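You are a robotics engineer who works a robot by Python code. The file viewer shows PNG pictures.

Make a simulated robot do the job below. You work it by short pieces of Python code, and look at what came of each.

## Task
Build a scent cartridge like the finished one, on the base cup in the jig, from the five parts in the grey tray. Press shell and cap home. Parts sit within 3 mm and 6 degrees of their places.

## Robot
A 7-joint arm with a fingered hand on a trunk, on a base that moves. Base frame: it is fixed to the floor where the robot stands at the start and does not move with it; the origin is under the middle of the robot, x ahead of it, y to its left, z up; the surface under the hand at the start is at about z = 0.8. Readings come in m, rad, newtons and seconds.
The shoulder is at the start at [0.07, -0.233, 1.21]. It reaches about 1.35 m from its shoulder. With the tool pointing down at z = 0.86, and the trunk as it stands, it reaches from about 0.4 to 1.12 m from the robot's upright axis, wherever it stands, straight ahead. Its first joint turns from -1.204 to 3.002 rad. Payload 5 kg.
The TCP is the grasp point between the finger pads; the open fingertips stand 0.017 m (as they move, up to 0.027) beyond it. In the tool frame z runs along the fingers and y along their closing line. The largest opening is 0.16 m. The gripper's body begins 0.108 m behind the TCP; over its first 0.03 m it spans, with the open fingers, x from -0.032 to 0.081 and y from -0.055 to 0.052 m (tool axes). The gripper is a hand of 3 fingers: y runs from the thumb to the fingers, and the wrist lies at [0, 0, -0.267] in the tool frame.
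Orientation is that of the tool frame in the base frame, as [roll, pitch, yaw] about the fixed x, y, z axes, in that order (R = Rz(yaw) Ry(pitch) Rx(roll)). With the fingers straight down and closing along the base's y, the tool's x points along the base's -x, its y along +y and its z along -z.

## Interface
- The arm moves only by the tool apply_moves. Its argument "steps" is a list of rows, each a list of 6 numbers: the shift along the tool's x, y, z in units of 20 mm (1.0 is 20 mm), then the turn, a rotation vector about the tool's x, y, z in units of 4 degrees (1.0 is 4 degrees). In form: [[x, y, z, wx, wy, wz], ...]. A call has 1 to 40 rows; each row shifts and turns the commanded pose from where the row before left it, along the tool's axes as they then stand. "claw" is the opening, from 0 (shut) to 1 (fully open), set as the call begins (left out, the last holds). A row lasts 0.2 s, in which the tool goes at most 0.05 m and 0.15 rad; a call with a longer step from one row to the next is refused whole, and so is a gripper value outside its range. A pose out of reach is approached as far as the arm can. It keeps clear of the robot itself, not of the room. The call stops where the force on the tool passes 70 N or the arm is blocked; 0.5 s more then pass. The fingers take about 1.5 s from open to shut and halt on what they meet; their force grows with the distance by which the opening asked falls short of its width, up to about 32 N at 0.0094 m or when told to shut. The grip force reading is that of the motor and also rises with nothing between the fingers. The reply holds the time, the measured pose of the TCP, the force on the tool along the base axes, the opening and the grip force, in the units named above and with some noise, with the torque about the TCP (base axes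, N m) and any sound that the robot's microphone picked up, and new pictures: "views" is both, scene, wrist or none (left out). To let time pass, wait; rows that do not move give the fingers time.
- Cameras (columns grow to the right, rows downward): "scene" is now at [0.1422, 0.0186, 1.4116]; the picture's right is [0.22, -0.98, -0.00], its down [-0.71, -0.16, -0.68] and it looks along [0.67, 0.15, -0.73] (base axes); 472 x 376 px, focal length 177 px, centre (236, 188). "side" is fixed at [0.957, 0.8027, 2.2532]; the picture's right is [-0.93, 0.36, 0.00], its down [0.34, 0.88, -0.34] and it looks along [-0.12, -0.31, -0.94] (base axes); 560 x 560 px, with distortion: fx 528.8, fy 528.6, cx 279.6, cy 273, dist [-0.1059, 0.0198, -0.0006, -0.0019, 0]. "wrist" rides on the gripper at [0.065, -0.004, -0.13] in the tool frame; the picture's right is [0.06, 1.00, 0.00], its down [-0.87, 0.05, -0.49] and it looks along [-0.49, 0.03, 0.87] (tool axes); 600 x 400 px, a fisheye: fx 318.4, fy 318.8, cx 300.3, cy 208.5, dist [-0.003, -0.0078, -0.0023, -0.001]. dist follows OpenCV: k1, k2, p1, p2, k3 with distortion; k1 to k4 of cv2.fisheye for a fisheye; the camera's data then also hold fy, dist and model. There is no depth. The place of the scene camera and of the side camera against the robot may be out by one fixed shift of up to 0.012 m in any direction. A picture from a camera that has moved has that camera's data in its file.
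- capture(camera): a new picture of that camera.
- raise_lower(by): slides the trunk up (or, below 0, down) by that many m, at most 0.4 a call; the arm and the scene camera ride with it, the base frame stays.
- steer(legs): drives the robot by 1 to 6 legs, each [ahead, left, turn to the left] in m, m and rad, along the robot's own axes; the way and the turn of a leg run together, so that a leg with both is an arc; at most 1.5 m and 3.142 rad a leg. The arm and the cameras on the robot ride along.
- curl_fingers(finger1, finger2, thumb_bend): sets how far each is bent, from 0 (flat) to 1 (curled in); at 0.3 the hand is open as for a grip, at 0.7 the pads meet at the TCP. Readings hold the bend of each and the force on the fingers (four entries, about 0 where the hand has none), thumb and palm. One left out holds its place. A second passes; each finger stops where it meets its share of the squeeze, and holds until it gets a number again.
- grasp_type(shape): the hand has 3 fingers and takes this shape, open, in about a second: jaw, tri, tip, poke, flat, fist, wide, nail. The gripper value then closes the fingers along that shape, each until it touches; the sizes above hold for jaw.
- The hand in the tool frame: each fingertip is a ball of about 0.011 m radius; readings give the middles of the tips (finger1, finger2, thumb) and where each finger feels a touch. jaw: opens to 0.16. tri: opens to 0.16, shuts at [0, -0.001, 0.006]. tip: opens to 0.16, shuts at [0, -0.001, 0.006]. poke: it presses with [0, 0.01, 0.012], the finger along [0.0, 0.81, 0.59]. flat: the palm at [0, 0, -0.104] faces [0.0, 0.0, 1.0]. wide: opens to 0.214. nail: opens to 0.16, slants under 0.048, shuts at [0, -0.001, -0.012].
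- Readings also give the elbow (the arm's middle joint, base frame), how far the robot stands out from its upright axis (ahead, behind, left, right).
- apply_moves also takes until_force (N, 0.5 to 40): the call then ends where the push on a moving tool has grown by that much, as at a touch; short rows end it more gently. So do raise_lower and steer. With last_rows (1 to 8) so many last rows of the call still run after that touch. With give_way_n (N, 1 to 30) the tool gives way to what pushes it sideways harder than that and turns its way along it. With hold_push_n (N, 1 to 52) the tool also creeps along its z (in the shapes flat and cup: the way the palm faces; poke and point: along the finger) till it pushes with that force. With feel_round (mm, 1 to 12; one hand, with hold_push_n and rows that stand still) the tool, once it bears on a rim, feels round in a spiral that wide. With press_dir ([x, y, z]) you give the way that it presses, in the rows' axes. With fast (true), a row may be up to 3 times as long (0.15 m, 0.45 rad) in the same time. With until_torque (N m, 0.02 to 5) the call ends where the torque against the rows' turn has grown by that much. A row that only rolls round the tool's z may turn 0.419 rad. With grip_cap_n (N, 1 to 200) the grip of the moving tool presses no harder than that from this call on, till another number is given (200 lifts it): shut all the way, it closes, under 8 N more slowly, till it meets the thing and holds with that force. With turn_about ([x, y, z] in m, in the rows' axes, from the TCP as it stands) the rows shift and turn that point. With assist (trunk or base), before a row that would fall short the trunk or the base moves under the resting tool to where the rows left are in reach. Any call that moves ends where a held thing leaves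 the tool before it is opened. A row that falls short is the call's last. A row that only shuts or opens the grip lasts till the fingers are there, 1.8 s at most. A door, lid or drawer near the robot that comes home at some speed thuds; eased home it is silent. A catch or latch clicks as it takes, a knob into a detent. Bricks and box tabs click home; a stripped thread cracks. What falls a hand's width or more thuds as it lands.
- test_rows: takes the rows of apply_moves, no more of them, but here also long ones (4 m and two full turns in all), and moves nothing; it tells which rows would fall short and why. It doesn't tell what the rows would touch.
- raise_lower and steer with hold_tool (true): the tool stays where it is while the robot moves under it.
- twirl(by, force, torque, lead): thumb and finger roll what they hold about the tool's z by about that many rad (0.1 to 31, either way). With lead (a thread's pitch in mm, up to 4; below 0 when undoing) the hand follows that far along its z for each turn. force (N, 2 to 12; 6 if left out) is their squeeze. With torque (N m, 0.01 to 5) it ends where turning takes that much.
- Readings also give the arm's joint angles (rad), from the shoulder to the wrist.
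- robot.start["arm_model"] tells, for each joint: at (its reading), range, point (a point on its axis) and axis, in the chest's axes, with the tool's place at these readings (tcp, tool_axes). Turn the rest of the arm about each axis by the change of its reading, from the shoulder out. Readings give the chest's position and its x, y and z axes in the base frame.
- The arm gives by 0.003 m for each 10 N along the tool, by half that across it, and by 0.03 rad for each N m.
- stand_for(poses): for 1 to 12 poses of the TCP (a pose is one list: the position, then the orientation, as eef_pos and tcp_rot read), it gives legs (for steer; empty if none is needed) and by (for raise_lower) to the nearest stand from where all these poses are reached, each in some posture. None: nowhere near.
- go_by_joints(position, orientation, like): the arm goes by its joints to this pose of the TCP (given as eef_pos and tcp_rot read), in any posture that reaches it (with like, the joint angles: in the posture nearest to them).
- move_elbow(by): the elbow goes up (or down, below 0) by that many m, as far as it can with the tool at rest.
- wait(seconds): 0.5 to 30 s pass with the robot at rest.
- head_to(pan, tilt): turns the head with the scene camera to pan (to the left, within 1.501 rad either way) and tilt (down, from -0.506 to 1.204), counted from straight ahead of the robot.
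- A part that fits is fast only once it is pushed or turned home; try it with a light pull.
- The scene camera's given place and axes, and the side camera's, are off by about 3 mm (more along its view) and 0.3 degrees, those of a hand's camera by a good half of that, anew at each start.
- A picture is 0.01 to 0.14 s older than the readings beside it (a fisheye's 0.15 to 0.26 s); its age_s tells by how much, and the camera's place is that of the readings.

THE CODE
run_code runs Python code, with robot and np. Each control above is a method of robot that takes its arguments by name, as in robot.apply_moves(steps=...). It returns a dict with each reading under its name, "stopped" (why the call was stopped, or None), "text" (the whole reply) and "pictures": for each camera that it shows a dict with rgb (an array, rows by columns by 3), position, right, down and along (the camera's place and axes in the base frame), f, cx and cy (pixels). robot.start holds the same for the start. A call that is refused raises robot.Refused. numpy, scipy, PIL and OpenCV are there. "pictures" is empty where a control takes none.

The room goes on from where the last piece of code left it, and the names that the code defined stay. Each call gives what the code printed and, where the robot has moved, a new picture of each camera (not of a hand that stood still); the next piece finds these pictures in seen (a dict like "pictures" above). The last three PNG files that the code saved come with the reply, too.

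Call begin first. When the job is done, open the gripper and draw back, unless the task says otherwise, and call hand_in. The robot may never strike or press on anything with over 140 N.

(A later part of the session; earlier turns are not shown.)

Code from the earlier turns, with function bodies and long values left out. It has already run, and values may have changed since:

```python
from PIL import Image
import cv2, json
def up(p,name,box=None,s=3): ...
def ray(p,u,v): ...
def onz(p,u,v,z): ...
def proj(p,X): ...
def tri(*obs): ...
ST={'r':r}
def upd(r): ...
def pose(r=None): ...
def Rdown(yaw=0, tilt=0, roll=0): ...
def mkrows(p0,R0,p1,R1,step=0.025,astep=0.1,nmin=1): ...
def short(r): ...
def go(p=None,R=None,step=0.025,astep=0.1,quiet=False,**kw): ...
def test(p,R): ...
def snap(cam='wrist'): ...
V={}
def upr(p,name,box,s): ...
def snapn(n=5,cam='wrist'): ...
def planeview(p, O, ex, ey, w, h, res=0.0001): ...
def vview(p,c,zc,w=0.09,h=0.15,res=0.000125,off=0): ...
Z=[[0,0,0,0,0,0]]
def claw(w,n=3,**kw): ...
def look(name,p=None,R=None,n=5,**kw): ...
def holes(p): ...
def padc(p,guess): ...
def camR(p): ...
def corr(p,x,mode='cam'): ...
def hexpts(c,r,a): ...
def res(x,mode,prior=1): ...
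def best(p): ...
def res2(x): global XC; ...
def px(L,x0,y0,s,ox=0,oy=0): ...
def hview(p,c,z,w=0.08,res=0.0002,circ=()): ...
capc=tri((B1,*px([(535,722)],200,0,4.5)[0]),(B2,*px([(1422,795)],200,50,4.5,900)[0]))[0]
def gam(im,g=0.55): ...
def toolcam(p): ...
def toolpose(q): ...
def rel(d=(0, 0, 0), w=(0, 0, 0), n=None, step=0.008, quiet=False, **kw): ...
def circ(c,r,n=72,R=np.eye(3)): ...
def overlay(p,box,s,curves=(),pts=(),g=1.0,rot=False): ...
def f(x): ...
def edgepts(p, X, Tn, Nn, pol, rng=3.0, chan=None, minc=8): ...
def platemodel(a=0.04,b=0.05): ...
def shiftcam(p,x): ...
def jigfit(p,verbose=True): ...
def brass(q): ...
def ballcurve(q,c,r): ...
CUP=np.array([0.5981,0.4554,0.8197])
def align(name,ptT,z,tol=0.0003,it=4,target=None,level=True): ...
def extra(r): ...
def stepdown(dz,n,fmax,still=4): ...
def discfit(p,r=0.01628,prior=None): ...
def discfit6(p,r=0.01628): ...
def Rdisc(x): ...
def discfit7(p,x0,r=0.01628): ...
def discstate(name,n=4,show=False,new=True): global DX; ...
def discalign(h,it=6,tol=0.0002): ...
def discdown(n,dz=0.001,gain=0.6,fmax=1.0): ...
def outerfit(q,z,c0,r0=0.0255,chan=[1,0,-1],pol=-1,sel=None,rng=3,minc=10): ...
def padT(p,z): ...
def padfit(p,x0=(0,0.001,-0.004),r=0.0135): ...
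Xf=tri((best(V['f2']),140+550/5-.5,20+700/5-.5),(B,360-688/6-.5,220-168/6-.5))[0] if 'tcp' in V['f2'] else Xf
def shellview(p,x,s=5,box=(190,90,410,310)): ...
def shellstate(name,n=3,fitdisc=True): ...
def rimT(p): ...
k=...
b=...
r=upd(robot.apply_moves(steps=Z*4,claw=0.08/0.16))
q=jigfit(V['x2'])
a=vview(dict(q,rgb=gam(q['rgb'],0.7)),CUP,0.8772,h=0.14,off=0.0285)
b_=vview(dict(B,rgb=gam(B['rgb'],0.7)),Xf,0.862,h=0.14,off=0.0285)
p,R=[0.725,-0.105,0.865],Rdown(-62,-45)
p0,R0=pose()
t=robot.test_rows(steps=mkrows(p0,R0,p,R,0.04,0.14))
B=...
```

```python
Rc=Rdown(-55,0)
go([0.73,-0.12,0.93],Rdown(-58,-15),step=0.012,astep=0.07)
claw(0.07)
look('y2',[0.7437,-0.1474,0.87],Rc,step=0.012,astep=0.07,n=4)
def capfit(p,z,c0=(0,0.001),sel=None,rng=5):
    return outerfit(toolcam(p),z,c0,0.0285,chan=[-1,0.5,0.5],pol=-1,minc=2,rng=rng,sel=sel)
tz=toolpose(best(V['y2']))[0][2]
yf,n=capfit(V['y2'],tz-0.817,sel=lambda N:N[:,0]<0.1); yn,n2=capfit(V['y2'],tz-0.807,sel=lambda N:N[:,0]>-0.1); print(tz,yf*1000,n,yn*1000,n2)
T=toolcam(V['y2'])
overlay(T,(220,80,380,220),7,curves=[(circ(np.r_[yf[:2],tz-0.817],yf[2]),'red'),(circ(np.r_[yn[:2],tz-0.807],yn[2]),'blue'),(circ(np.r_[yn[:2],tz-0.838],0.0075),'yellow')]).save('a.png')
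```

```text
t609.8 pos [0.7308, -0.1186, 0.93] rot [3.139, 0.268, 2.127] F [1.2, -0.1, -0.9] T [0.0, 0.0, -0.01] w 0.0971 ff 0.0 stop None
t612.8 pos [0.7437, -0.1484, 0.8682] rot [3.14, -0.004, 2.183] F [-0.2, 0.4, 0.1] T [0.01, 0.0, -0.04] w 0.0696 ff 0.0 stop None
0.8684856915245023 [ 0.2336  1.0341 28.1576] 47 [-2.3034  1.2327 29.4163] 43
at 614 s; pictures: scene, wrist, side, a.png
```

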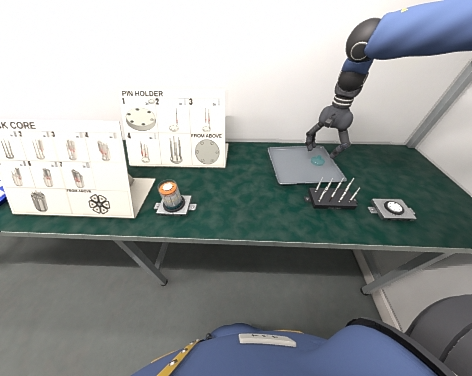

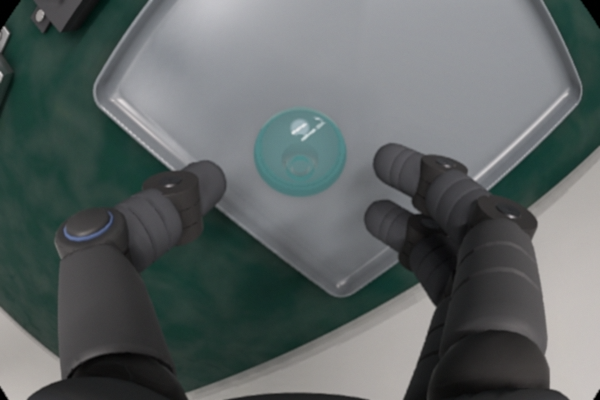

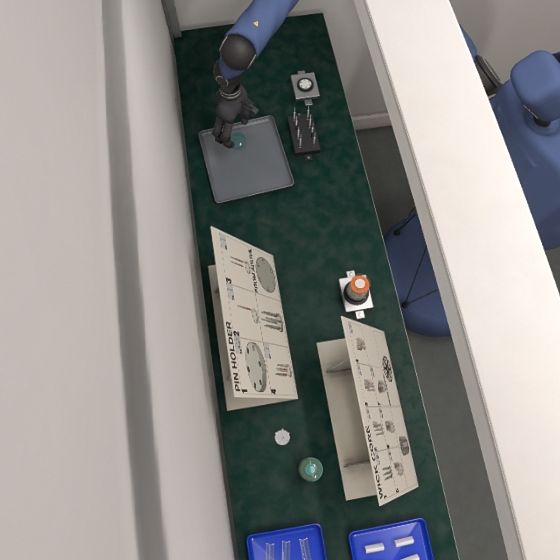

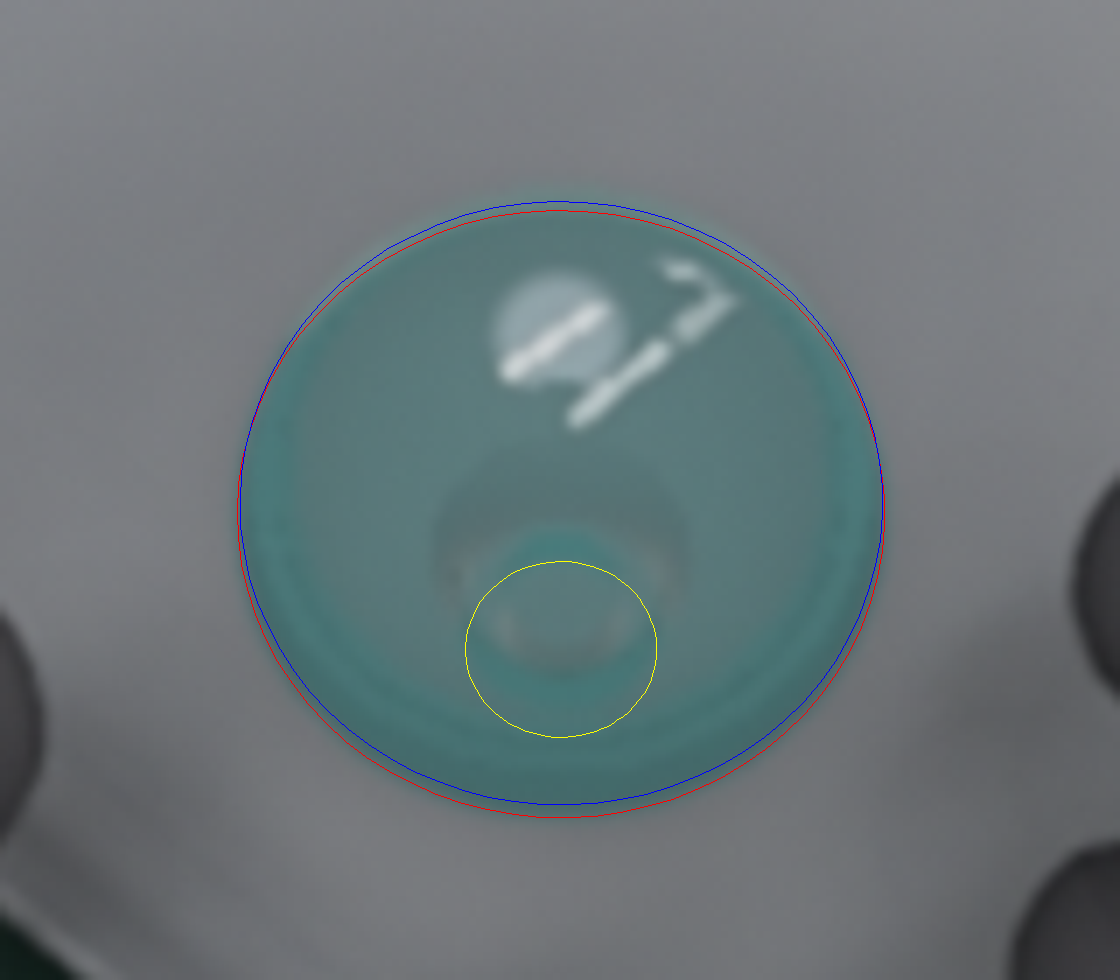

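```python
rel(pose()[1]@[0,-0.0004,0]+[0,0,-0.040],until_force=4)
r=stepdown(0.001,10,1.0); print(r['finger forces'],r['fingertips'],r.get('touch'))
look('y3',n=4); tz=toolpose(best(V['y3']))[0][2]
yf,n=capfit(V['y3'],tz-0.817,sel=lambda N:N[:,0]<0.1); print(tz,yf*1000,n)
T=toolcam(V['y3'])
overlay(T,(200,110,400,270),6,curves=[(circ(np.r_[yf[:2],tz-0.817],yf[2]),'red'),(circ(np.r_[yf[:2],tz-0.807],yf[2]),'blue'),(circ(np.r_[yf[:2],tz-0.838],0.0075),'yellow')]).save('a.png')
```

```text
t615.8 pos [0.7422, -0.1478, 0.8292] rot [3.14, -0.002, 2.183] F [-0.2, 0.0, 0.1] T [0.0, 0.03, 0.0] w 0.0696 ff 0.1 stop None []
1.0 [0.7424, -0.1475, 0.8287] F [ 0.12  0.05 -0.22] T [0.0, 0.01, -0.01] w 0.0696  
2.0 [0.743, -0.1479, 0.8284] F [-0.43 -0.02  0.02] T [0.01, 0.0, -0.01] w 0.0696  
3.0 [0.7427, -0.1482, 0.8255] F [-0.23 -0.19 -0.08] T [0.02, -0.02, -0.02] w 0.0696  
4.0 [0.7434, -0.1475, 0.8245] F [ 0.05 -0.16  0.33] T [-0.03, 0.0, 0.01] w 0.0696  
5.0 [0.7428, -0.1471, 0.8238] F [0.07 0.05 0.22] T [-0.03, 0.0, 0.01] w 0.0696  
6.0 [0.7438, -0.1474, 0.8238] F [0.27 0.33 0.21] T [0.03, 0.02, -0.01] w 0.0696  
7.0 [0.7424, -0.1463, 0.8224] F [ 0.18 -0.18  1.01] T [-0.02, -0.03, -0.01] w 0.0697  
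[0.0, 0.3, 0.0, 0.0, 0.0, 0.0] [[0.0147, 0.0455, 0.0056], [-0.015, 0.0445, 0.0059], [-0.0005, -0.0469, 0.0052]] [None, [-0.0171, 0.0462, 0.019], None]
0.8226246292706564 [-2.0643  1.751  28.3428] 47
at 625 s; pictures: scene, wrist, side, a.png
```

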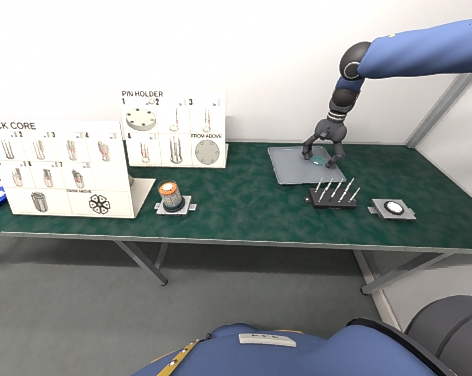

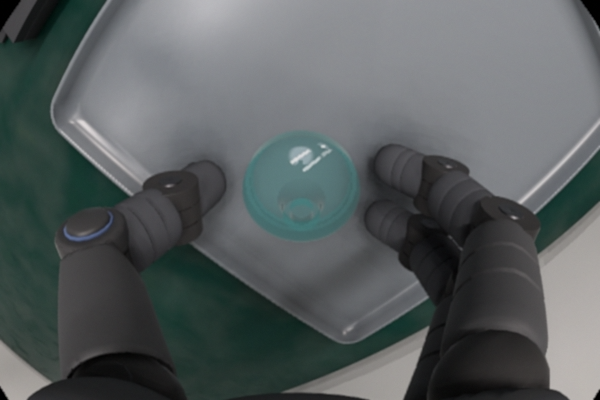

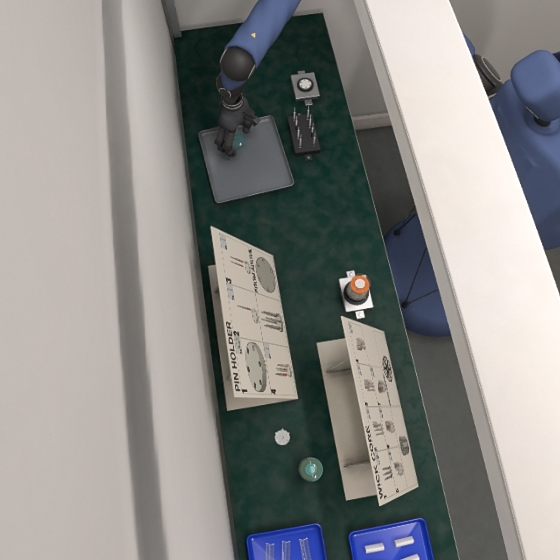

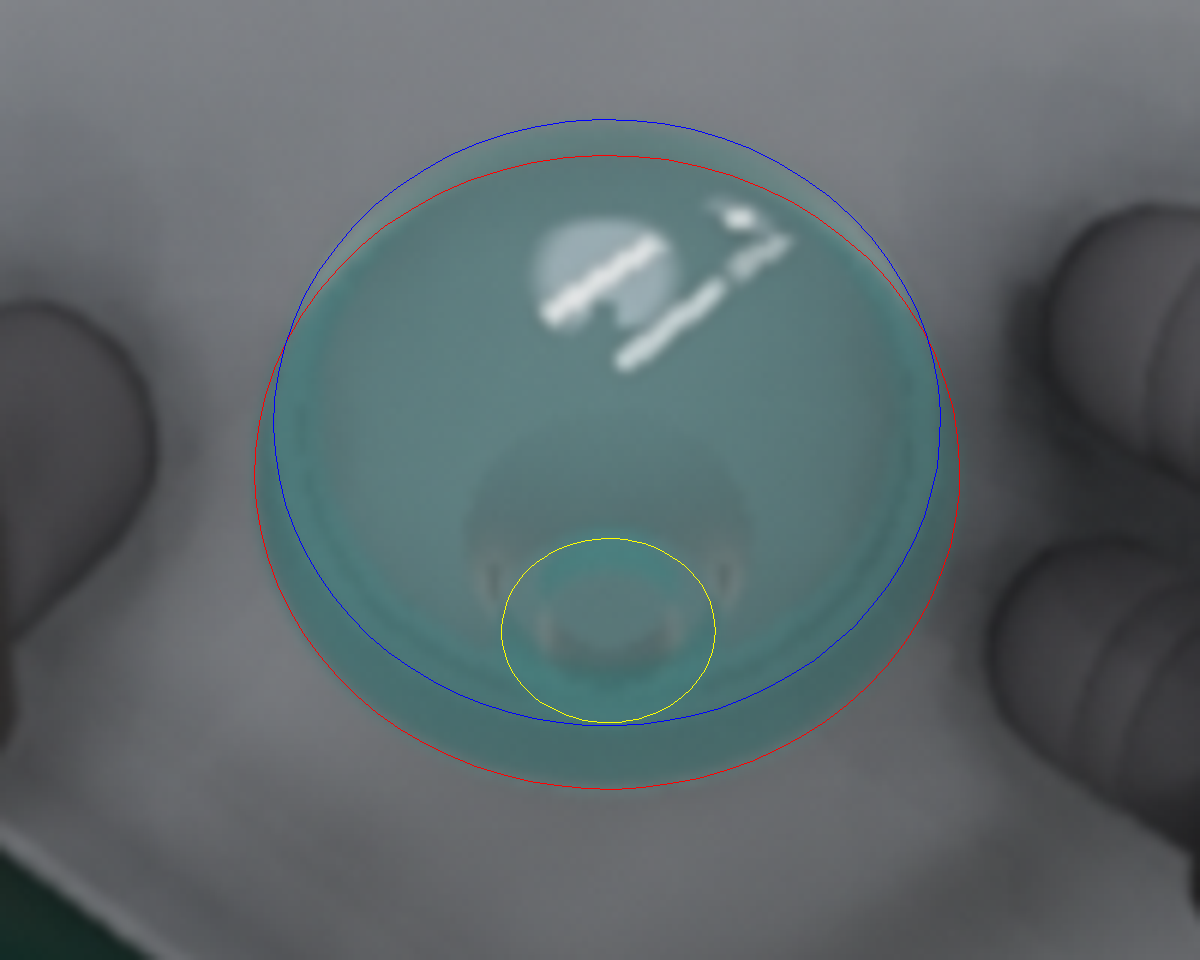

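```python
rel(pose()[1]@[-0.0018,0,0]+[0,0,0.0005],quiet=True)
def capshow(k,zt,c=None):
    yf,n=capfit(V[k],zt,sel=lambda N:N[:,0]<-0.5) if c is None else (c,0)
    T=toolcam(V[k])
    return np.array(overlay(T,(215,110,385,270),5,curves=[(circ(np.r_[yf[:2],zt],0.02834),'red'),(circ(np.r_[yf[:2],zt+0.01],0.02834),'blue'),(circ(np.r_[yf[:2],zt-0.021],0.0075),'yellow')]))
look('y4',n=4); yf,n=capfit(V['y4'],0.006,sel=lambda N:N[:,0]<0.1); print(yf*1000,n,ST['r']['mean force'])
r=upd(robot.apply_moves(steps=Z*3,claw=0.06/0.16))
r=upd(robot.apply_moves(steps=Z*5,claw=0,grip_cap_n=6)); print(short(r),r['finger forces'],r.get('touch'))
look('y5',n=4)
rel([0,0,0.010],step=0.002); look('y6',n=4); print(ST['r']['finger forces'],ST['r'].get('touch'),ST['r']['width'])
Image.fromarray(np.hstack([capshow(k,0.006,[0,0.0017]) for k in ['y5','y6']])).save('a.png')
```

```text
[-0.0451  1.4688 28.282 ] 47 [0.17, -0.13, -0.05]
t629.1 pos [0.7428, -0.1486, 0.8229] rot [3.139, -0.001, 2.185] F [0.5, 0.2, -0.3] T [0.02, 0.02, 0.03] w 0.0505 ff 5.9 stop None [2.4, 2.5, 0.0, 0.0, 5.1, 0.1] [[0.0109, 0.0271, 0.0056], [-0.0135, 0.0271, 0.0063], [0.0007, -0.0263, 0.0055]]
t631.6 pos [0.7425, -0.1505, 0.8329] rot [3.137, -0.001, 2.185] F [-0.6, 0.5, 0.3] T [-0.04, 0.0, 0.04] w 0.0505 ff 5.9 stop None []
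[2.4, 2.5, 0.1, 0.0, 5.0, 0.0] [[0.0109, 0.0269, 0.0061], [-0.0138, 0.0282, 0.0064], [0.0013, -0.0265, 0.0052]] 0.0505
at 633 s; pictures: scene, wrist, side, a.png
```

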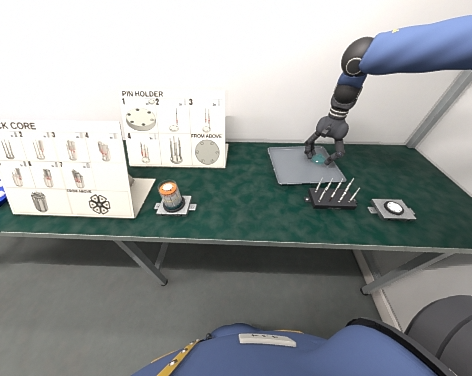

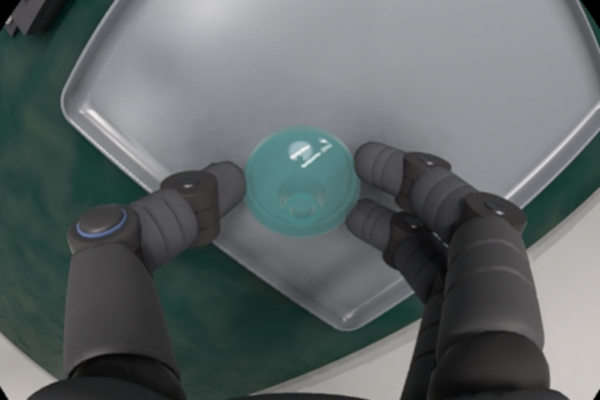

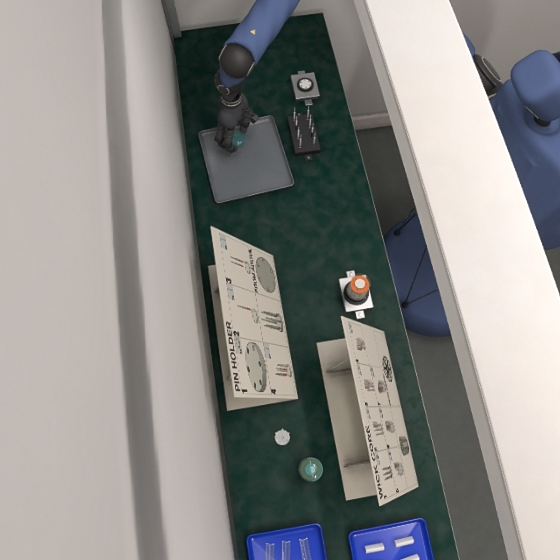

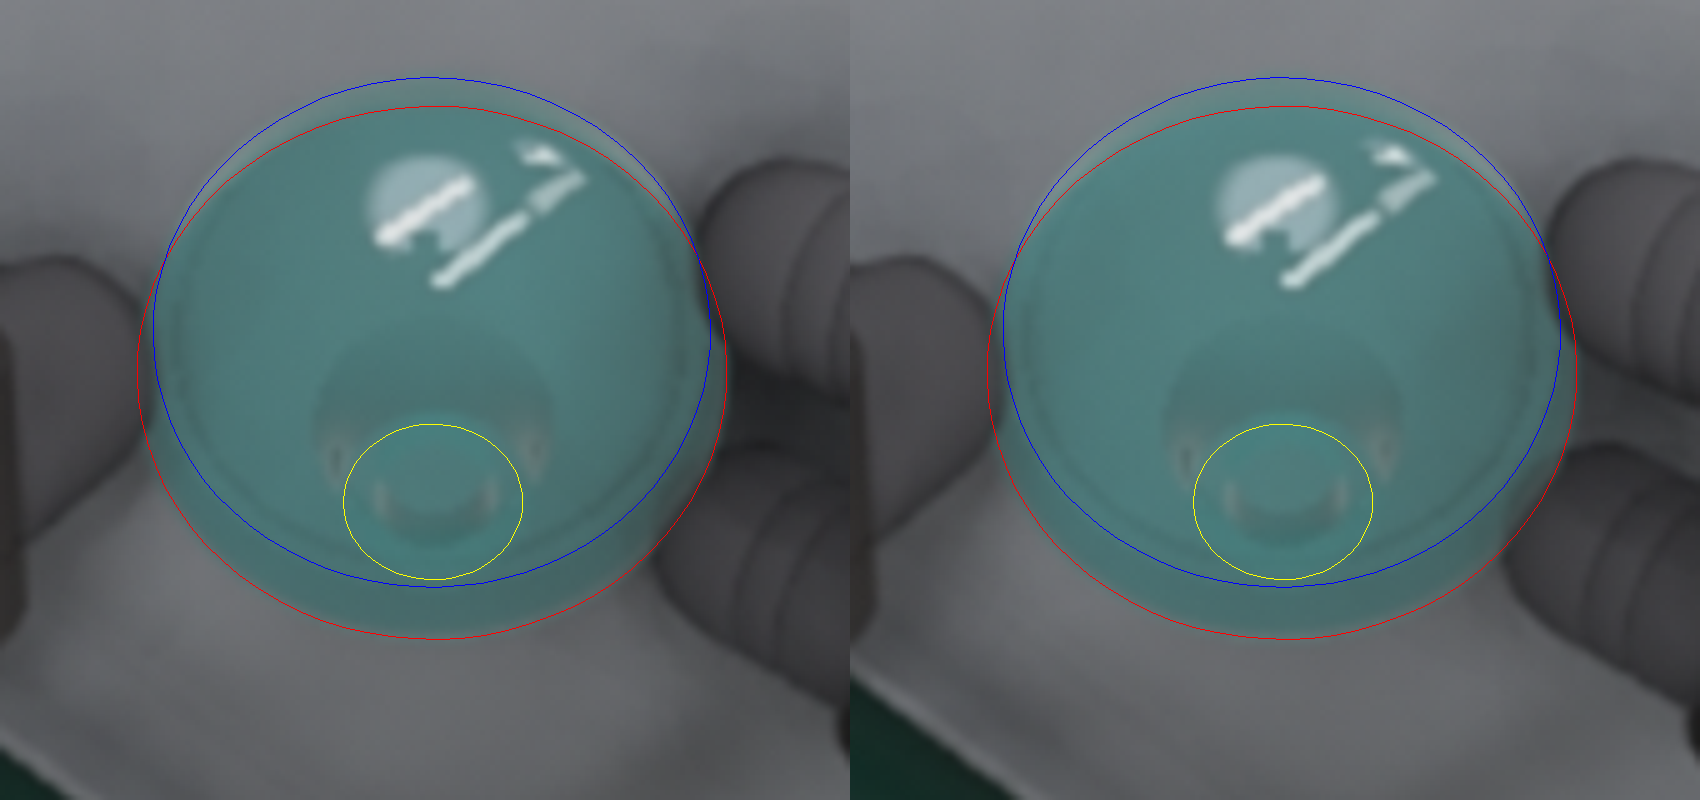

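```python
for k in ['x0','x1']:
    q=jigfit(V[k],verbose=False)
    for r0,pol in [(0.0285,-1),(0.0263,1)]:
        y,n=outerfit(q,0.905,CUP,r0,chan=None,pol=pol,minc=2,rng=2,sel=(lambda N:N[:,0]>0.0) if k=='x0' else None); print(k,((y-np.r_[CUP[:2],0])*1000).round(2),n)
q0=jigfit(V['x0'],verbose=False); q1=jigfit(V['x1'],verbose=False)
u,v=proj(q1,[CUP[0],CUP[1],0.9])[0].astype(int)
cv_=[(circ([CUP[0],CUP[1],0.905],0.0285),'blue')]
Image.fromarray(np.hstack([np.array(overlay(q0,(225,120,375,270),6,curves=cv_,g=0.7)),np.array(overlay(q1,(u-75,v-75,u+75,v+75),6,curves=cv_))])).save('a.png')
r=upd(robot.apply_moves(steps=Z*3,claw=0,grip_cap_n=9)); print(short(r),r['finger forces'])
rel([0,0,0.12],step=0.012)
go([0.63,0.18,0.96],Rdown(-11.4,0),step=0.018)
go([0.598,0.41,0.96],Rdown(-11.4,0),step=0.018)
look('z1',[0.5978,0.4535,0.945],Rdown(-11.4,0),step=0.008)
Image.fromarray(capshow('z1',0.006,[0,0.0019])).save('b.png')
```

```text
x0 [ 0.5   0.23 28.77] 45
x0 [ 0.49  0.23 26.64] 38
x1 [-0.2   0.13 28.7 ] 30
x1 [-0.03  0.07 26.42] 58
t633.3 pos [0.7424, -0.1505, 0.8326] rot [3.139, -0.001, 2.185] F [0.6, -0.4, -0.6] T [0.01, 0.0, -0.02] w 0.0495 ff 8.2 stop None [3.5, 3.8, 0.0, 0.1, 7.6, 0.0]
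t635.7 pos [0.7453, -0.1483, 0.9539] rot [3.139, -0.001, 2.185] F [-0.2, 0.0, 1.0] T [0.04, -0.02, -0.04] w 0.0495 ff 8.6 stop None []
t640.1 pos [0.6282, 0.1789, 0.9571] rot [-3.138, -0.001, 2.939] F [-0.5, 0.3, -0.8] T [-0.03, 0.01, -0.03] w 0.0487 ff 9.2 stop None
t643.2 pos [0.5966, 0.4091, 0.9612] rot [3.138, -0.004, 2.946] F [-1.0, 0.1, -0.6] T [-0.01, 0.0, 0.0] w 0.0487 ff 9.0 stop None
t644.8 pos [0.5983, 0.4547, 0.945] rot [3.139, 0.004, 2.948] F [1.1, -0.3, 0.1] T [0.0, 0.02, 0.01] w 0.0487 ff 9.2 stop None
at 646 s; pictures: scene, wrist, side, a.png, b.png
```

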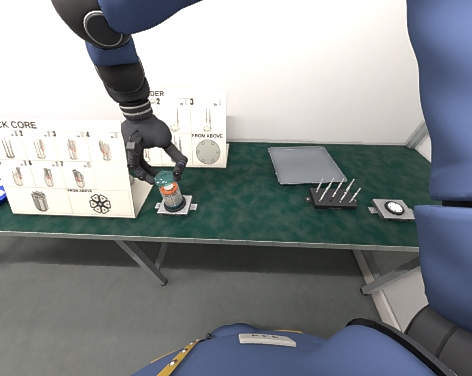

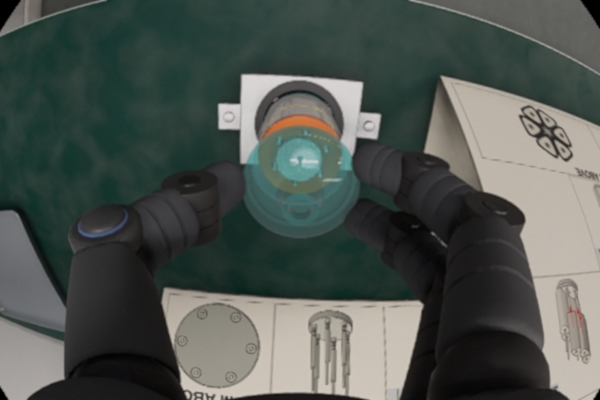

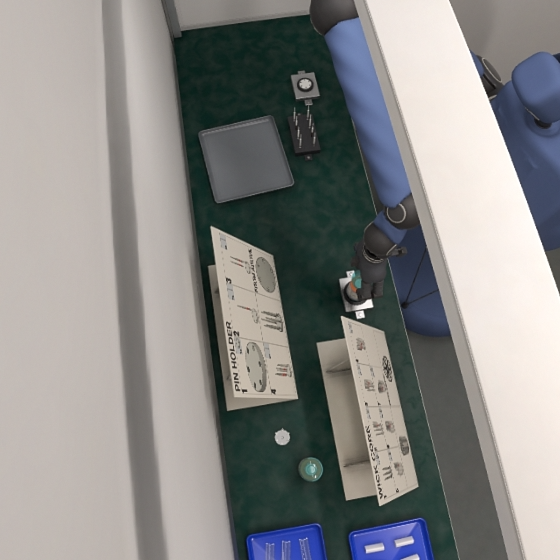

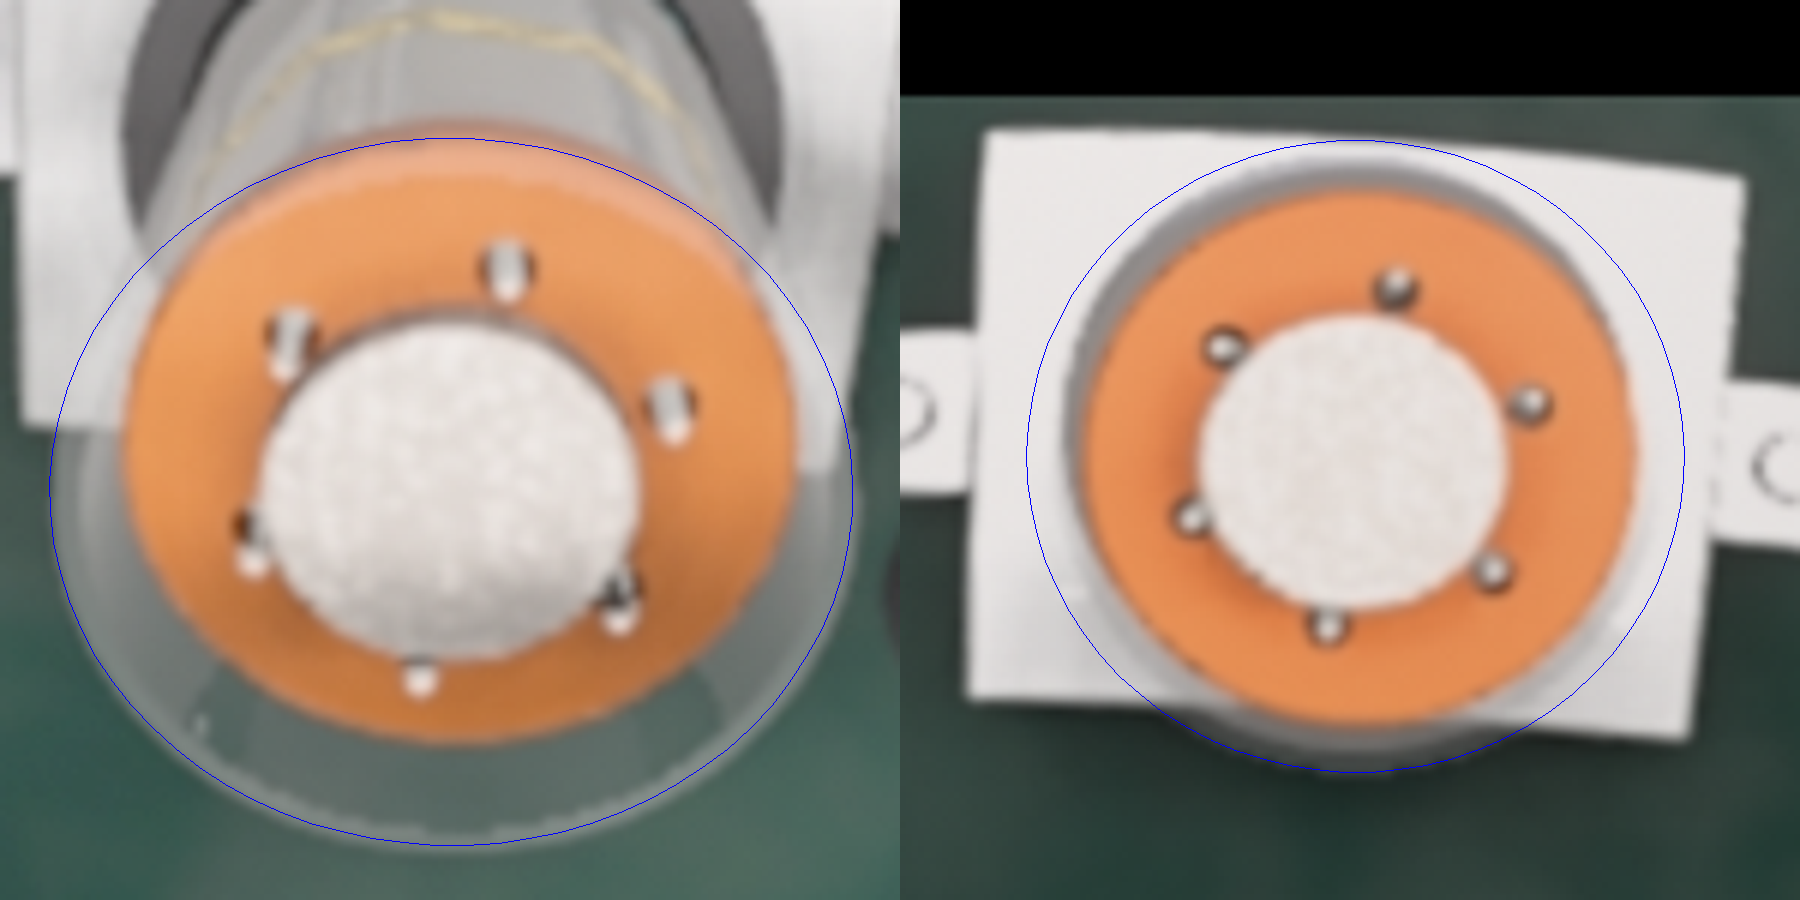

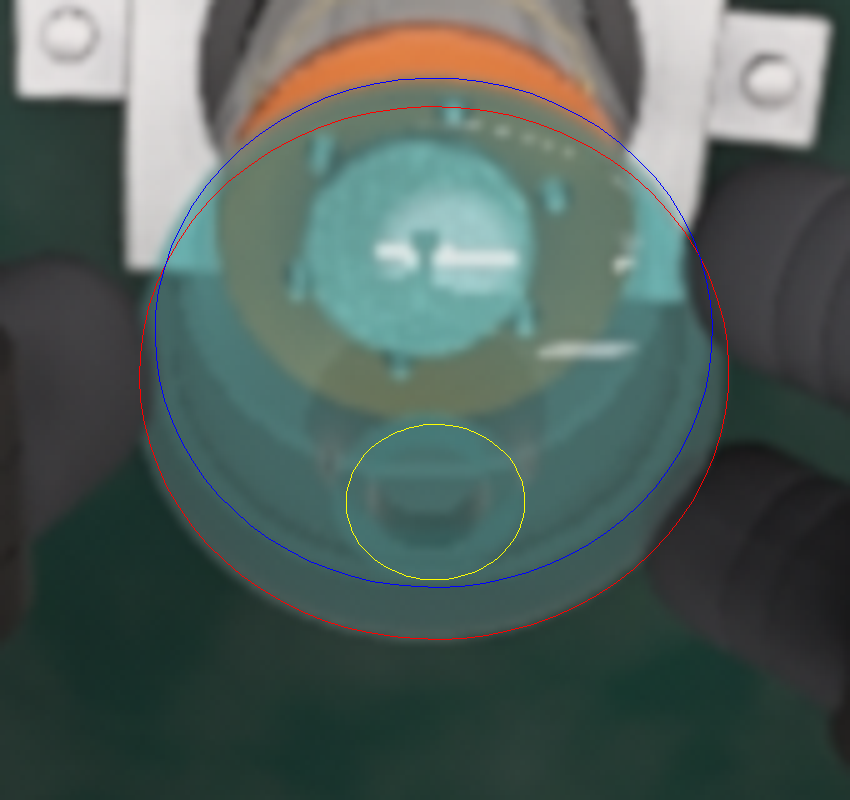

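```python
T=toolcam(V['z1'])
y,n=outerfit(T,0.006,[0,0.0013],0.0284,chan=None,pol=-1,minc=2,rng=2.5,sel=lambda N:(N[:,0]<0.1)&~((N[:,1]>0.6))); print(y*1000,n)
y,n=outerfit(T,0.016,[0,0.0013],0.0284,chan=[1,0,0],pol=1,minc=4,rng=2.5,sel=lambda N:(N[:,0]>0.25)&(N[:,1]<0.8)); print(y*1000,n)
shB=np.array([0.0,0.0013,0.019]); DC=np.array([CUP[0]+0.0001,CUP[1]+0.00015,0.906])
for zt in [0.916,0.911]:
    q,b,w,dc=shellstate('z2',fitdisc=False)
    if np.linalg.norm(w)<0.004: w=w*0
    d=np.r_[DC[:2],zt]-b; d[:2]*=0.8; rel(d-np.cross(w,pose()[1]@shB),np.degrees(w),quiet=True,step=0.004)
q,b,w,dc=shellstate('z2',fitdisc=False)
for i in range(25):
    e=DC[:2]-b[:2]; ok=np.linalg.norm(e)<0.0005
    dz=-0.0008 if (ok or b[2]<0.9055) else (0.0 if b[2]<0.908 else -0.0004)
    r=rel(np.r_[e*0.35,dz],quiet=True); ex=extra(r)
    q,b,w,dc=shellstate('z3',n=2,fitdisc=False)
    if ST['r']['mean force'][2]>1.2 or b[2]<0.899 or ex: print(ex); break
overlay(q,(210,80,390,280),6,curves=[(circ(DC,0.0285),'yellow')],g=0.8).save('a.png')
```

```text
[-0.3371  1.2061 28.2811] 29
[-0.1962  1.2385 28.4269] 30
bottom z 0.9263 off cup [0.15 1.03] disc off cup [0.1  0.15]  tilt [4.1 2.3] F [-0.05, -0.04, -0.2] T [0.04, 0.01, 0.01] 
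bottom z 0.9163 off cup [1.07 0.22] disc off cup [0.1  0.15]  tilt [-5.5  1.6] F [-0.09, 0.0, -0.02] T [0.01, 0.01, -0.03] 
bottom z 0.9110 off cup [0.08 0.28] disc off cup [0.1  0.15]  tilt [ 2.9 -1. ] F [-0.02, 0.05, -0.24] T [0.02, -0.01, -0.01] 
bottom z 0.9105 off cup [-0.05 -0.6 ] disc off cup [0.1  0.15]  tilt [ 2.3 -1. ] F [0.07, -0.2, -0.1] T [0.03, 0.04, 0.01] 
bottom z 0.9104 off cup [ 0.12 -0.42] disc off cup [0.1  0.15]  tilt [ 2.4 -0.9] F [0.16, -0.18, -0.08] T [-0.01, -0.01, -0.01] 
bottom z 0.9104 off cup [ 0.42 -0.1 ] disc off cup [0.1  0.15]  tilt [ 2.3 -1. ] F [0.13, 0.09, -0.48] T [0.02, -0.02, -0.02] 
bottom z 0.9093 off cup [0.63 0.15] disc off cup [0.1  0.15]  tilt [ 3.  -0.9] F [-0.07, 0.03, -0.15] T [0.03, -0.03, -0.01] 
bottom z 0.9092 off cup [0.69 0.18] disc off cup [0.1  0.15]  tilt [ 3.2 -0.7] F [-0.11, 0.1, -0.08] T [-0.01, -0.01, -0.03] 
bottom z 0.9092 off cup [0.69 0.17] disc off cup [0.1  0.15]  tilt [ 3.2 -0.7] F [0.06, -0.04, -0.47] T [-0.02, 0.0, 0.03] 
bottom z 0.9083 off cup [-0.2   0.35] disc off cup [0.1  0.15]  tilt [ 1.9 -1.4] F [0.17, -0.21, -0.19] T [-0.01, 0.02, 0.01] 
bottom z 0.9084 off cup [-0.2   0.35] disc off cup [0.1  0.15]  tilt [ 1.9 -1.4] F [0.07, 0.08, -0.03] T [-0.01, 0.01, -0.03] 
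bottom z 0.9070 off cup [0.22 1.58] disc off cup [0.1  0.15]  tilt [ 2.8 -1.4] F [-0.11, 0.1, -0.41] T [0.0, 0.07, 0.02] 
bottom z 0.9069 off cup [0.23 0.72] disc off cup [0.1  0.15]  tilt [ 2.5 -1.2] F [0.02, 0.3, -0.27] T [0.0, -0.01, -0.01] 
bottom z 0.9068 off cup [0.3  0.03] disc off cup [0.1  0.15]  tilt [ 3.4 -0.9] F [0.2, -0.29, -0.45] T [-0.04, -0.03, -0.02] 
bottom z 0.9062 off cup [0.4  0.12] disc off cup [0.1  0.15]  tilt [ 2.4 -2.3] F [0.32, 0.09, -0.19] T [0.02, 0.0, 0.03] 
bottom z 0.9051 off cup [ 0.4  -0.68] disc off cup [0.1  0.15]  tilt [ 2.8 -1.2] F [-0.27, -0.23, -0.1] T [-0.02, -0.01, 0.01] 
bottom z 0.9055 off cup [-0.43  0.57] disc off cup [0.1  0.15]  tilt [ 2.7 -0.9] F [0.11, -0.03, 0.06] T [-0.02, 0.01, -0.01] 
bottom z 0.9038 off cup [-0.36 -0.21] disc off cup [0.1  0.15]  tilt [ 2.4 -0.4] F [-0.01, -0.02, -0.36] T [-0.01, -0.01, 0.0] 
bottom z 0.9036 off cup [-0.22 -0.15] disc off cup [0.1  0.15]  tilt [2.7 0.1] F [0.17, 0.47, 0.14] T [0.02, -0.02, 0.0] 
bottom z 0.9016 off cup [0.2  0.78] disc off cup [0.1  0.15]  tilt [ 1.3 -0.5] F [-0.21, -0.44, 2.61] T [0.02, -0.02, -0.03] 
[]
at 675 s; pictures: scene, wrist, side, a.png
```

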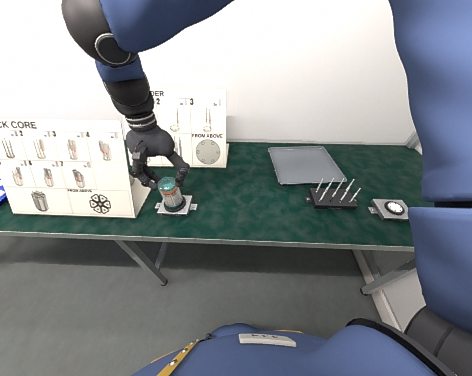

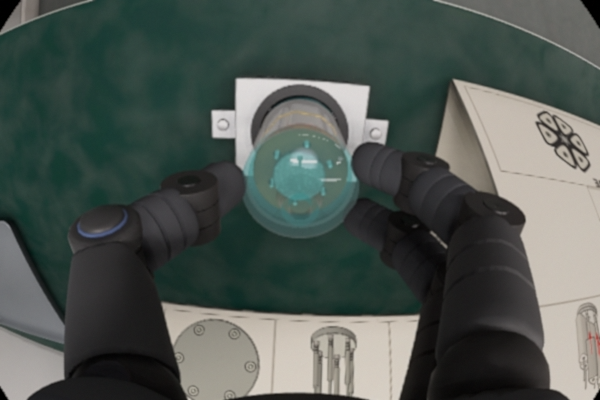

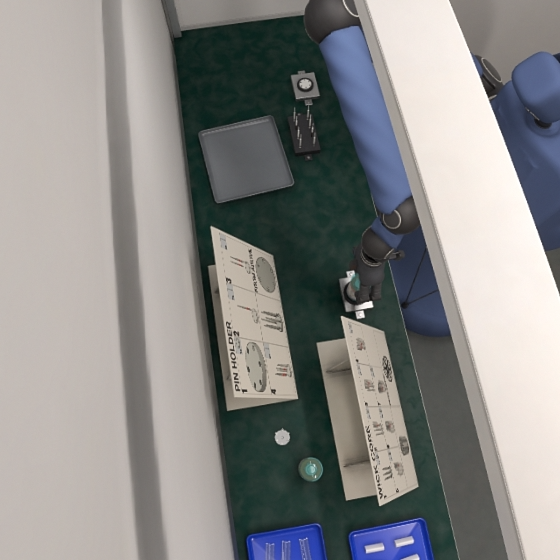

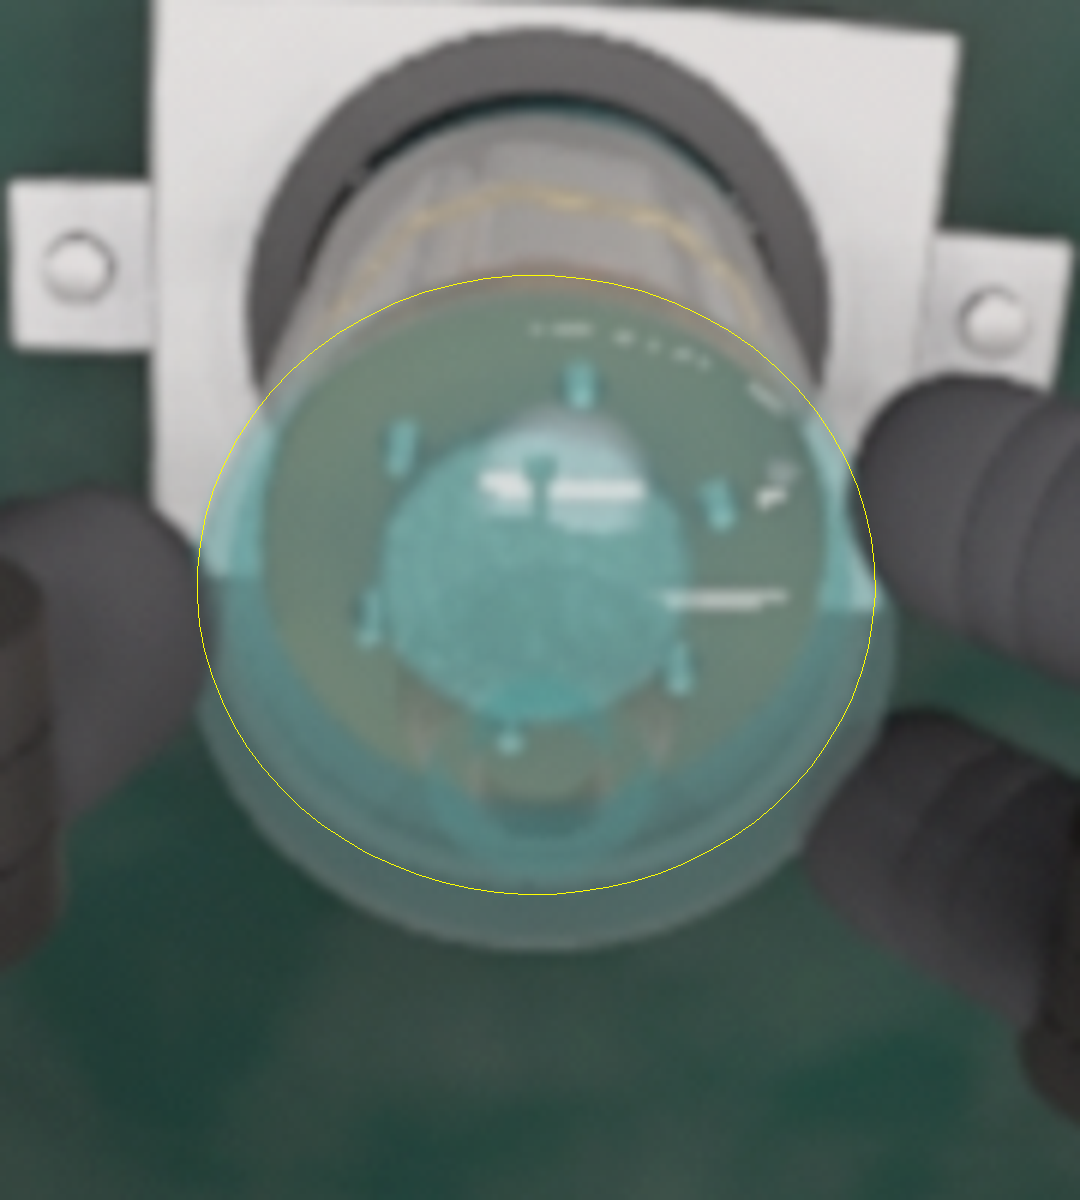

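```python
r=upd(robot.apply_moves(steps=Z*3,claw=0,grip_cap_n=14)); print(short(r),r['finger forces'],extra(r))
heard=extra(r)
for i in range(8):
    r=rel([0,-0.0001,-0.001],quiet=True); ex=extra(r); heard+=ex
    q,b,w,dc=shellstate('z4',n=2,fitdisc=False); print('   ',ex,ST['r']['width'],ST['r']['finger forces'])
    if ST['r']['mean force'][2]>12: break
print(heard)
overlay(q,(210,80,390,280),6,curves=[(circ(DC,0.0285),'yellow')],g=0.8).save('a.png')
```

```text
t676.0 pos [0.5982, 0.4536, 0.9198] rot [-3.138, 0.0, 2.939] F [0.1, -0.8, 1.4] T [-0.01, 0.04, -0.02] w 0.0483 ff 14.3 stop None [5.9, 7.1, 0.1, 0.1, 13.0, 0.0] []
bottom z 0.9013 off cup [0.2  0.84] disc off cup [0.1  0.15]  tilt [ 3.2 -1.3] F [-0.6, -0.41, 2.8] T [-0.04, -0.01, -0.01] 
    [] 0.0483 [5.7, 7.0, 0.0, 0.0, 13.0, 0.1]
bottom z 0.9016 off cup [-0.06  0.46] disc off cup [0.1  0.15]  tilt [ 1.5 -0.6] F [-0.11, 0.66, 7.36] T [0.02, 0.0, 0.02] 
    [] 0.0484 [6.2, 7.7, 0.1, 0.0, 13.1, 0.1]
bottom z 0.9014 off cup [0.08 0.87] disc off cup [0.1  0.15]  tilt [ 2.9 -1. ] F [-0.33, -0.21, 10.18] T [-0.05, 0.0, 0.03] 
    [] 0.0483 [6.2, 7.7, 0.0, 0.1, 14.1, 0.0]
bottom z 0.9012 off cup [-0.14  0.44] disc off cup [0.1  0.15]  tilt [ 1.4 -0.4] F [0.16, -0.01, 12.94] T [0.01, -0.03, 0.0] 
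    ['heard: snap'] 0.0487 [6.7, 8.3, 0.1, 0.0, 14.2, 0.0]
['heard: snap']
at 682 s; pictures: scene, wrist, side, a.png
```

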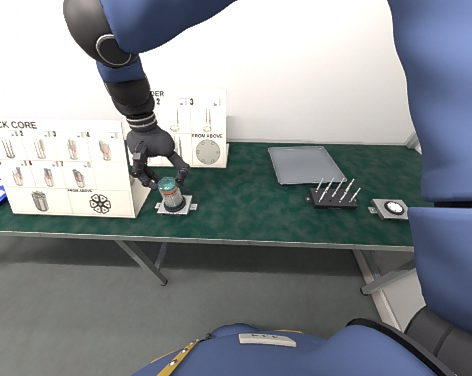

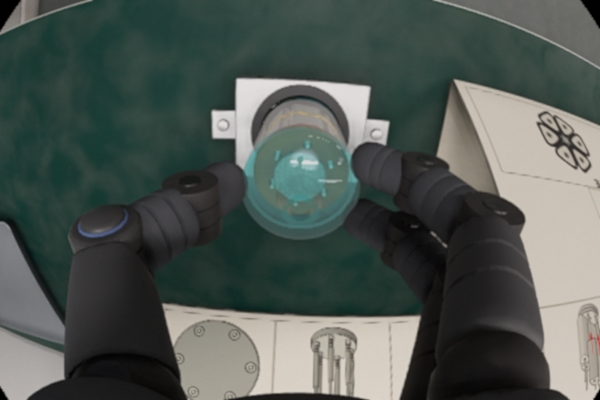

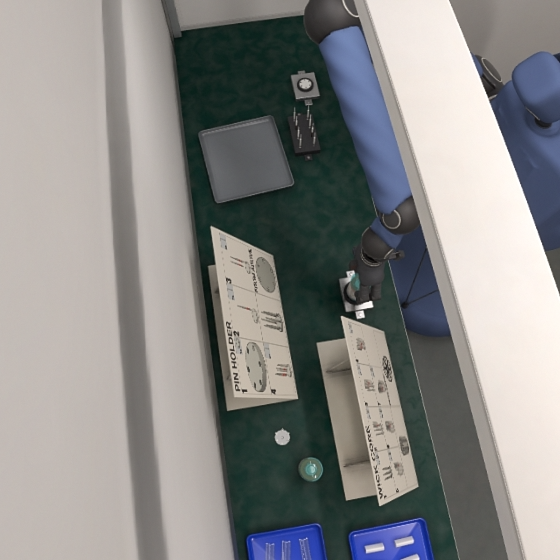

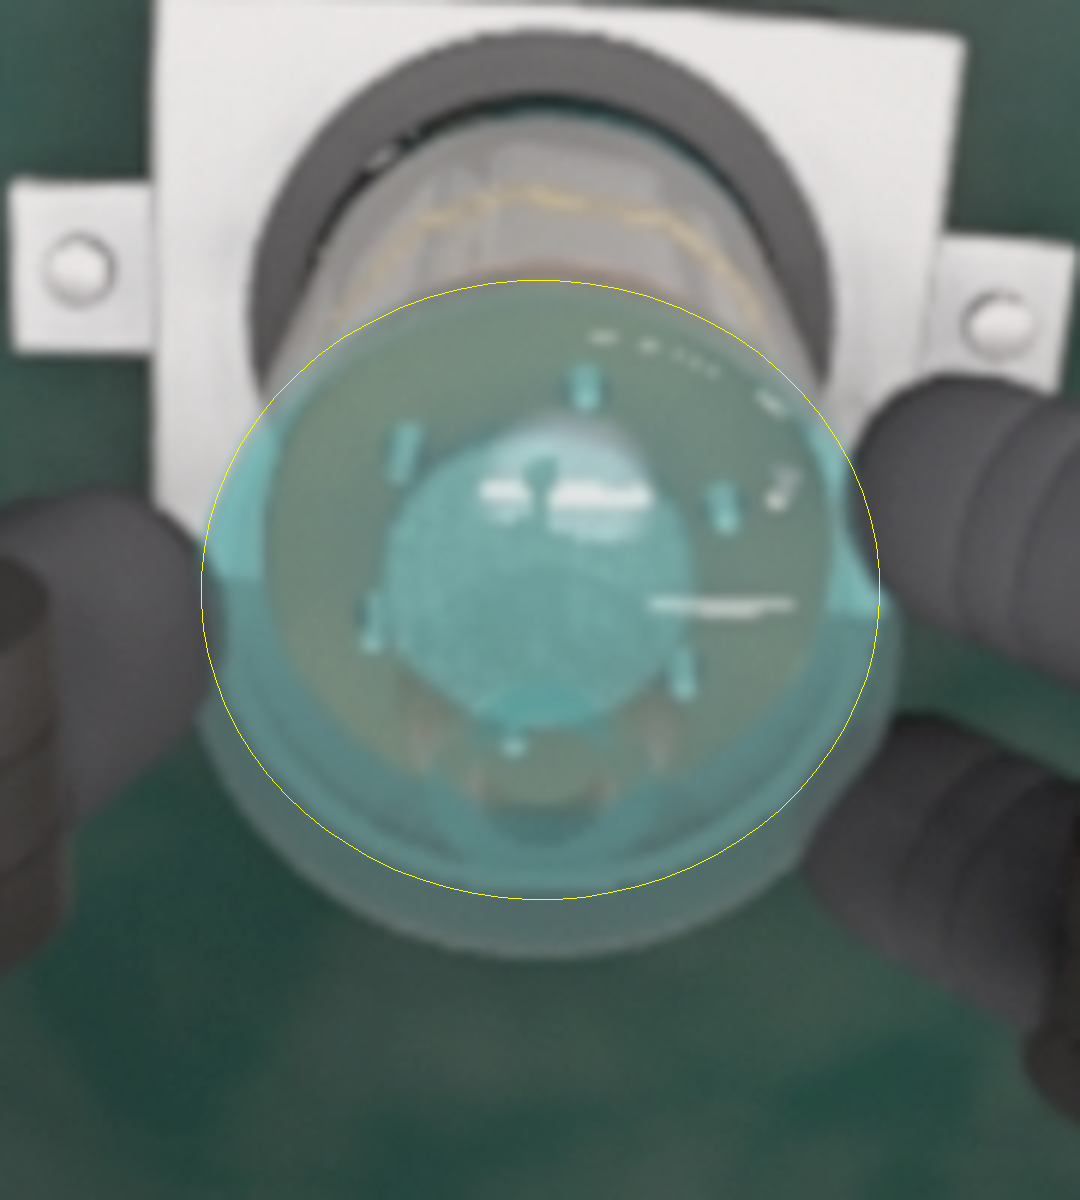

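```python
for i in range(2):
    r=rel([0,0,-0.0008],quiet=True); ex=extra(r)
    q,b,w,dc=shellstate('z4',n=2,fitdisc=False); print('   ',ex)
for i in range(10):
    r=rel([0,0,0.001],quiet=True); ex=extra(r); r=upd(robot.wait(seconds=0.6)); print(r['mean force'],ex)
    if r['mean force'][2]<2: break
q,b,w,dc=shellstate('z5',n=4,fitdisc=False); z0=b[2]
for i in range(4):
    r=rel([0,0,0.0008],quiet=True); ex=extra(r)
    q,b,w,dc=shellstate('z6',n=4,fitdisc=False); print('   ',ex)
    if b[2]-z0>0.0015 or ex or ST['r']['mean force'][2]<-2.5: break
Image.fromarray(np.hstack([np.array(overlay(V[k],(225,75,375,250),6,g=0.8)) for k in ['z5','z6']])).save('a.png')
def shift(a,b_,box):
    A=V[a]['rgb'][box[1]:box[3],box[0]:box[2]].astype(np.float32); B_=V[b_]['rgb'][box[1]:box[3],box[0]:box[2]].astype(np.float32)
    W_=np.eye(2,3,dtype=np.float32); cc,W_=cv2.findTransformECC(A.mean(2),B_.mean(2),W_,cv2.MOTION_AFFINE); return round(cc,3),W_
print('core/disc',shift('z5','z6',(270,105,330,132))); print('jig',shift('z5','z6',(205,70,380,100)))
```

```text
bottom z 0.9009 off cup [0.21 0.8 ] disc off cup [0.1  0.15]  tilt [ 2.2 -0.3] F [0.23, -0.88, 13.24] T [-0.05, 0.0, -0.05] 
    []
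bottom z 0.9007 off cup [0.37 0.63] disc off cup [0.1  0.15]  tilt [ 2.3 -1.2] F [-0.32, -0.18, 15.22] T [-0.01, 0.03, 0.01] 
    []
[-0.61, -0.18, 13.27] []
[-0.23, 0.45, 8.57] []
[0.41, -0.16, 5.87] []
[0.59, 0.04, 4.28] []
[0.3, -0.6, 3.25] []
[0.03, 0.36, 0.64] []
bottom z 0.9017 off cup [ 0.14 -0.19] disc off cup [0.1  0.15]  tilt [ 1.8 -1.1] F [-0.29, 0.07, 0.94] T [0.04, -0.04, 0.0] 
bottom z 0.9018 off cup [ 0.29 -0.02] disc off cup [0.1  0.15]  tilt [ 1.9 -1.2] F [0.1, -0.13, 0.22] T [0.02, -0.01, -0.02] 
    []
bottom z 0.9025 off cup [0.44 0.21] disc off cup [0.1  0.15]  tilt [ 3.5 -1.1] F [0.05, -0.01, -1.22] T [0.01, 0.01, 0.0] 
    []
bottom z 0.9036 off cup [-0.51  0.46] disc off cup [0.1  0.15]  tilt [ 2.6 -0.9] F [-0.04, 0.23, -1.15] T [-0.03, 0.01, 0.0] 
    []
core/disc (0.983, array([[ 1.0078,  0.0141, -0.8593],
       [ 0.0016,  1.0282, -0.3174]], dtype=float32))
jig (0.999, array([[ 0.994 , -0.0005, -0.0308],
       [-0.0005,  1.0019,  0.5656]], dtype=float32))
at 696 s; pictures: scene, wrist, side, a.png
```

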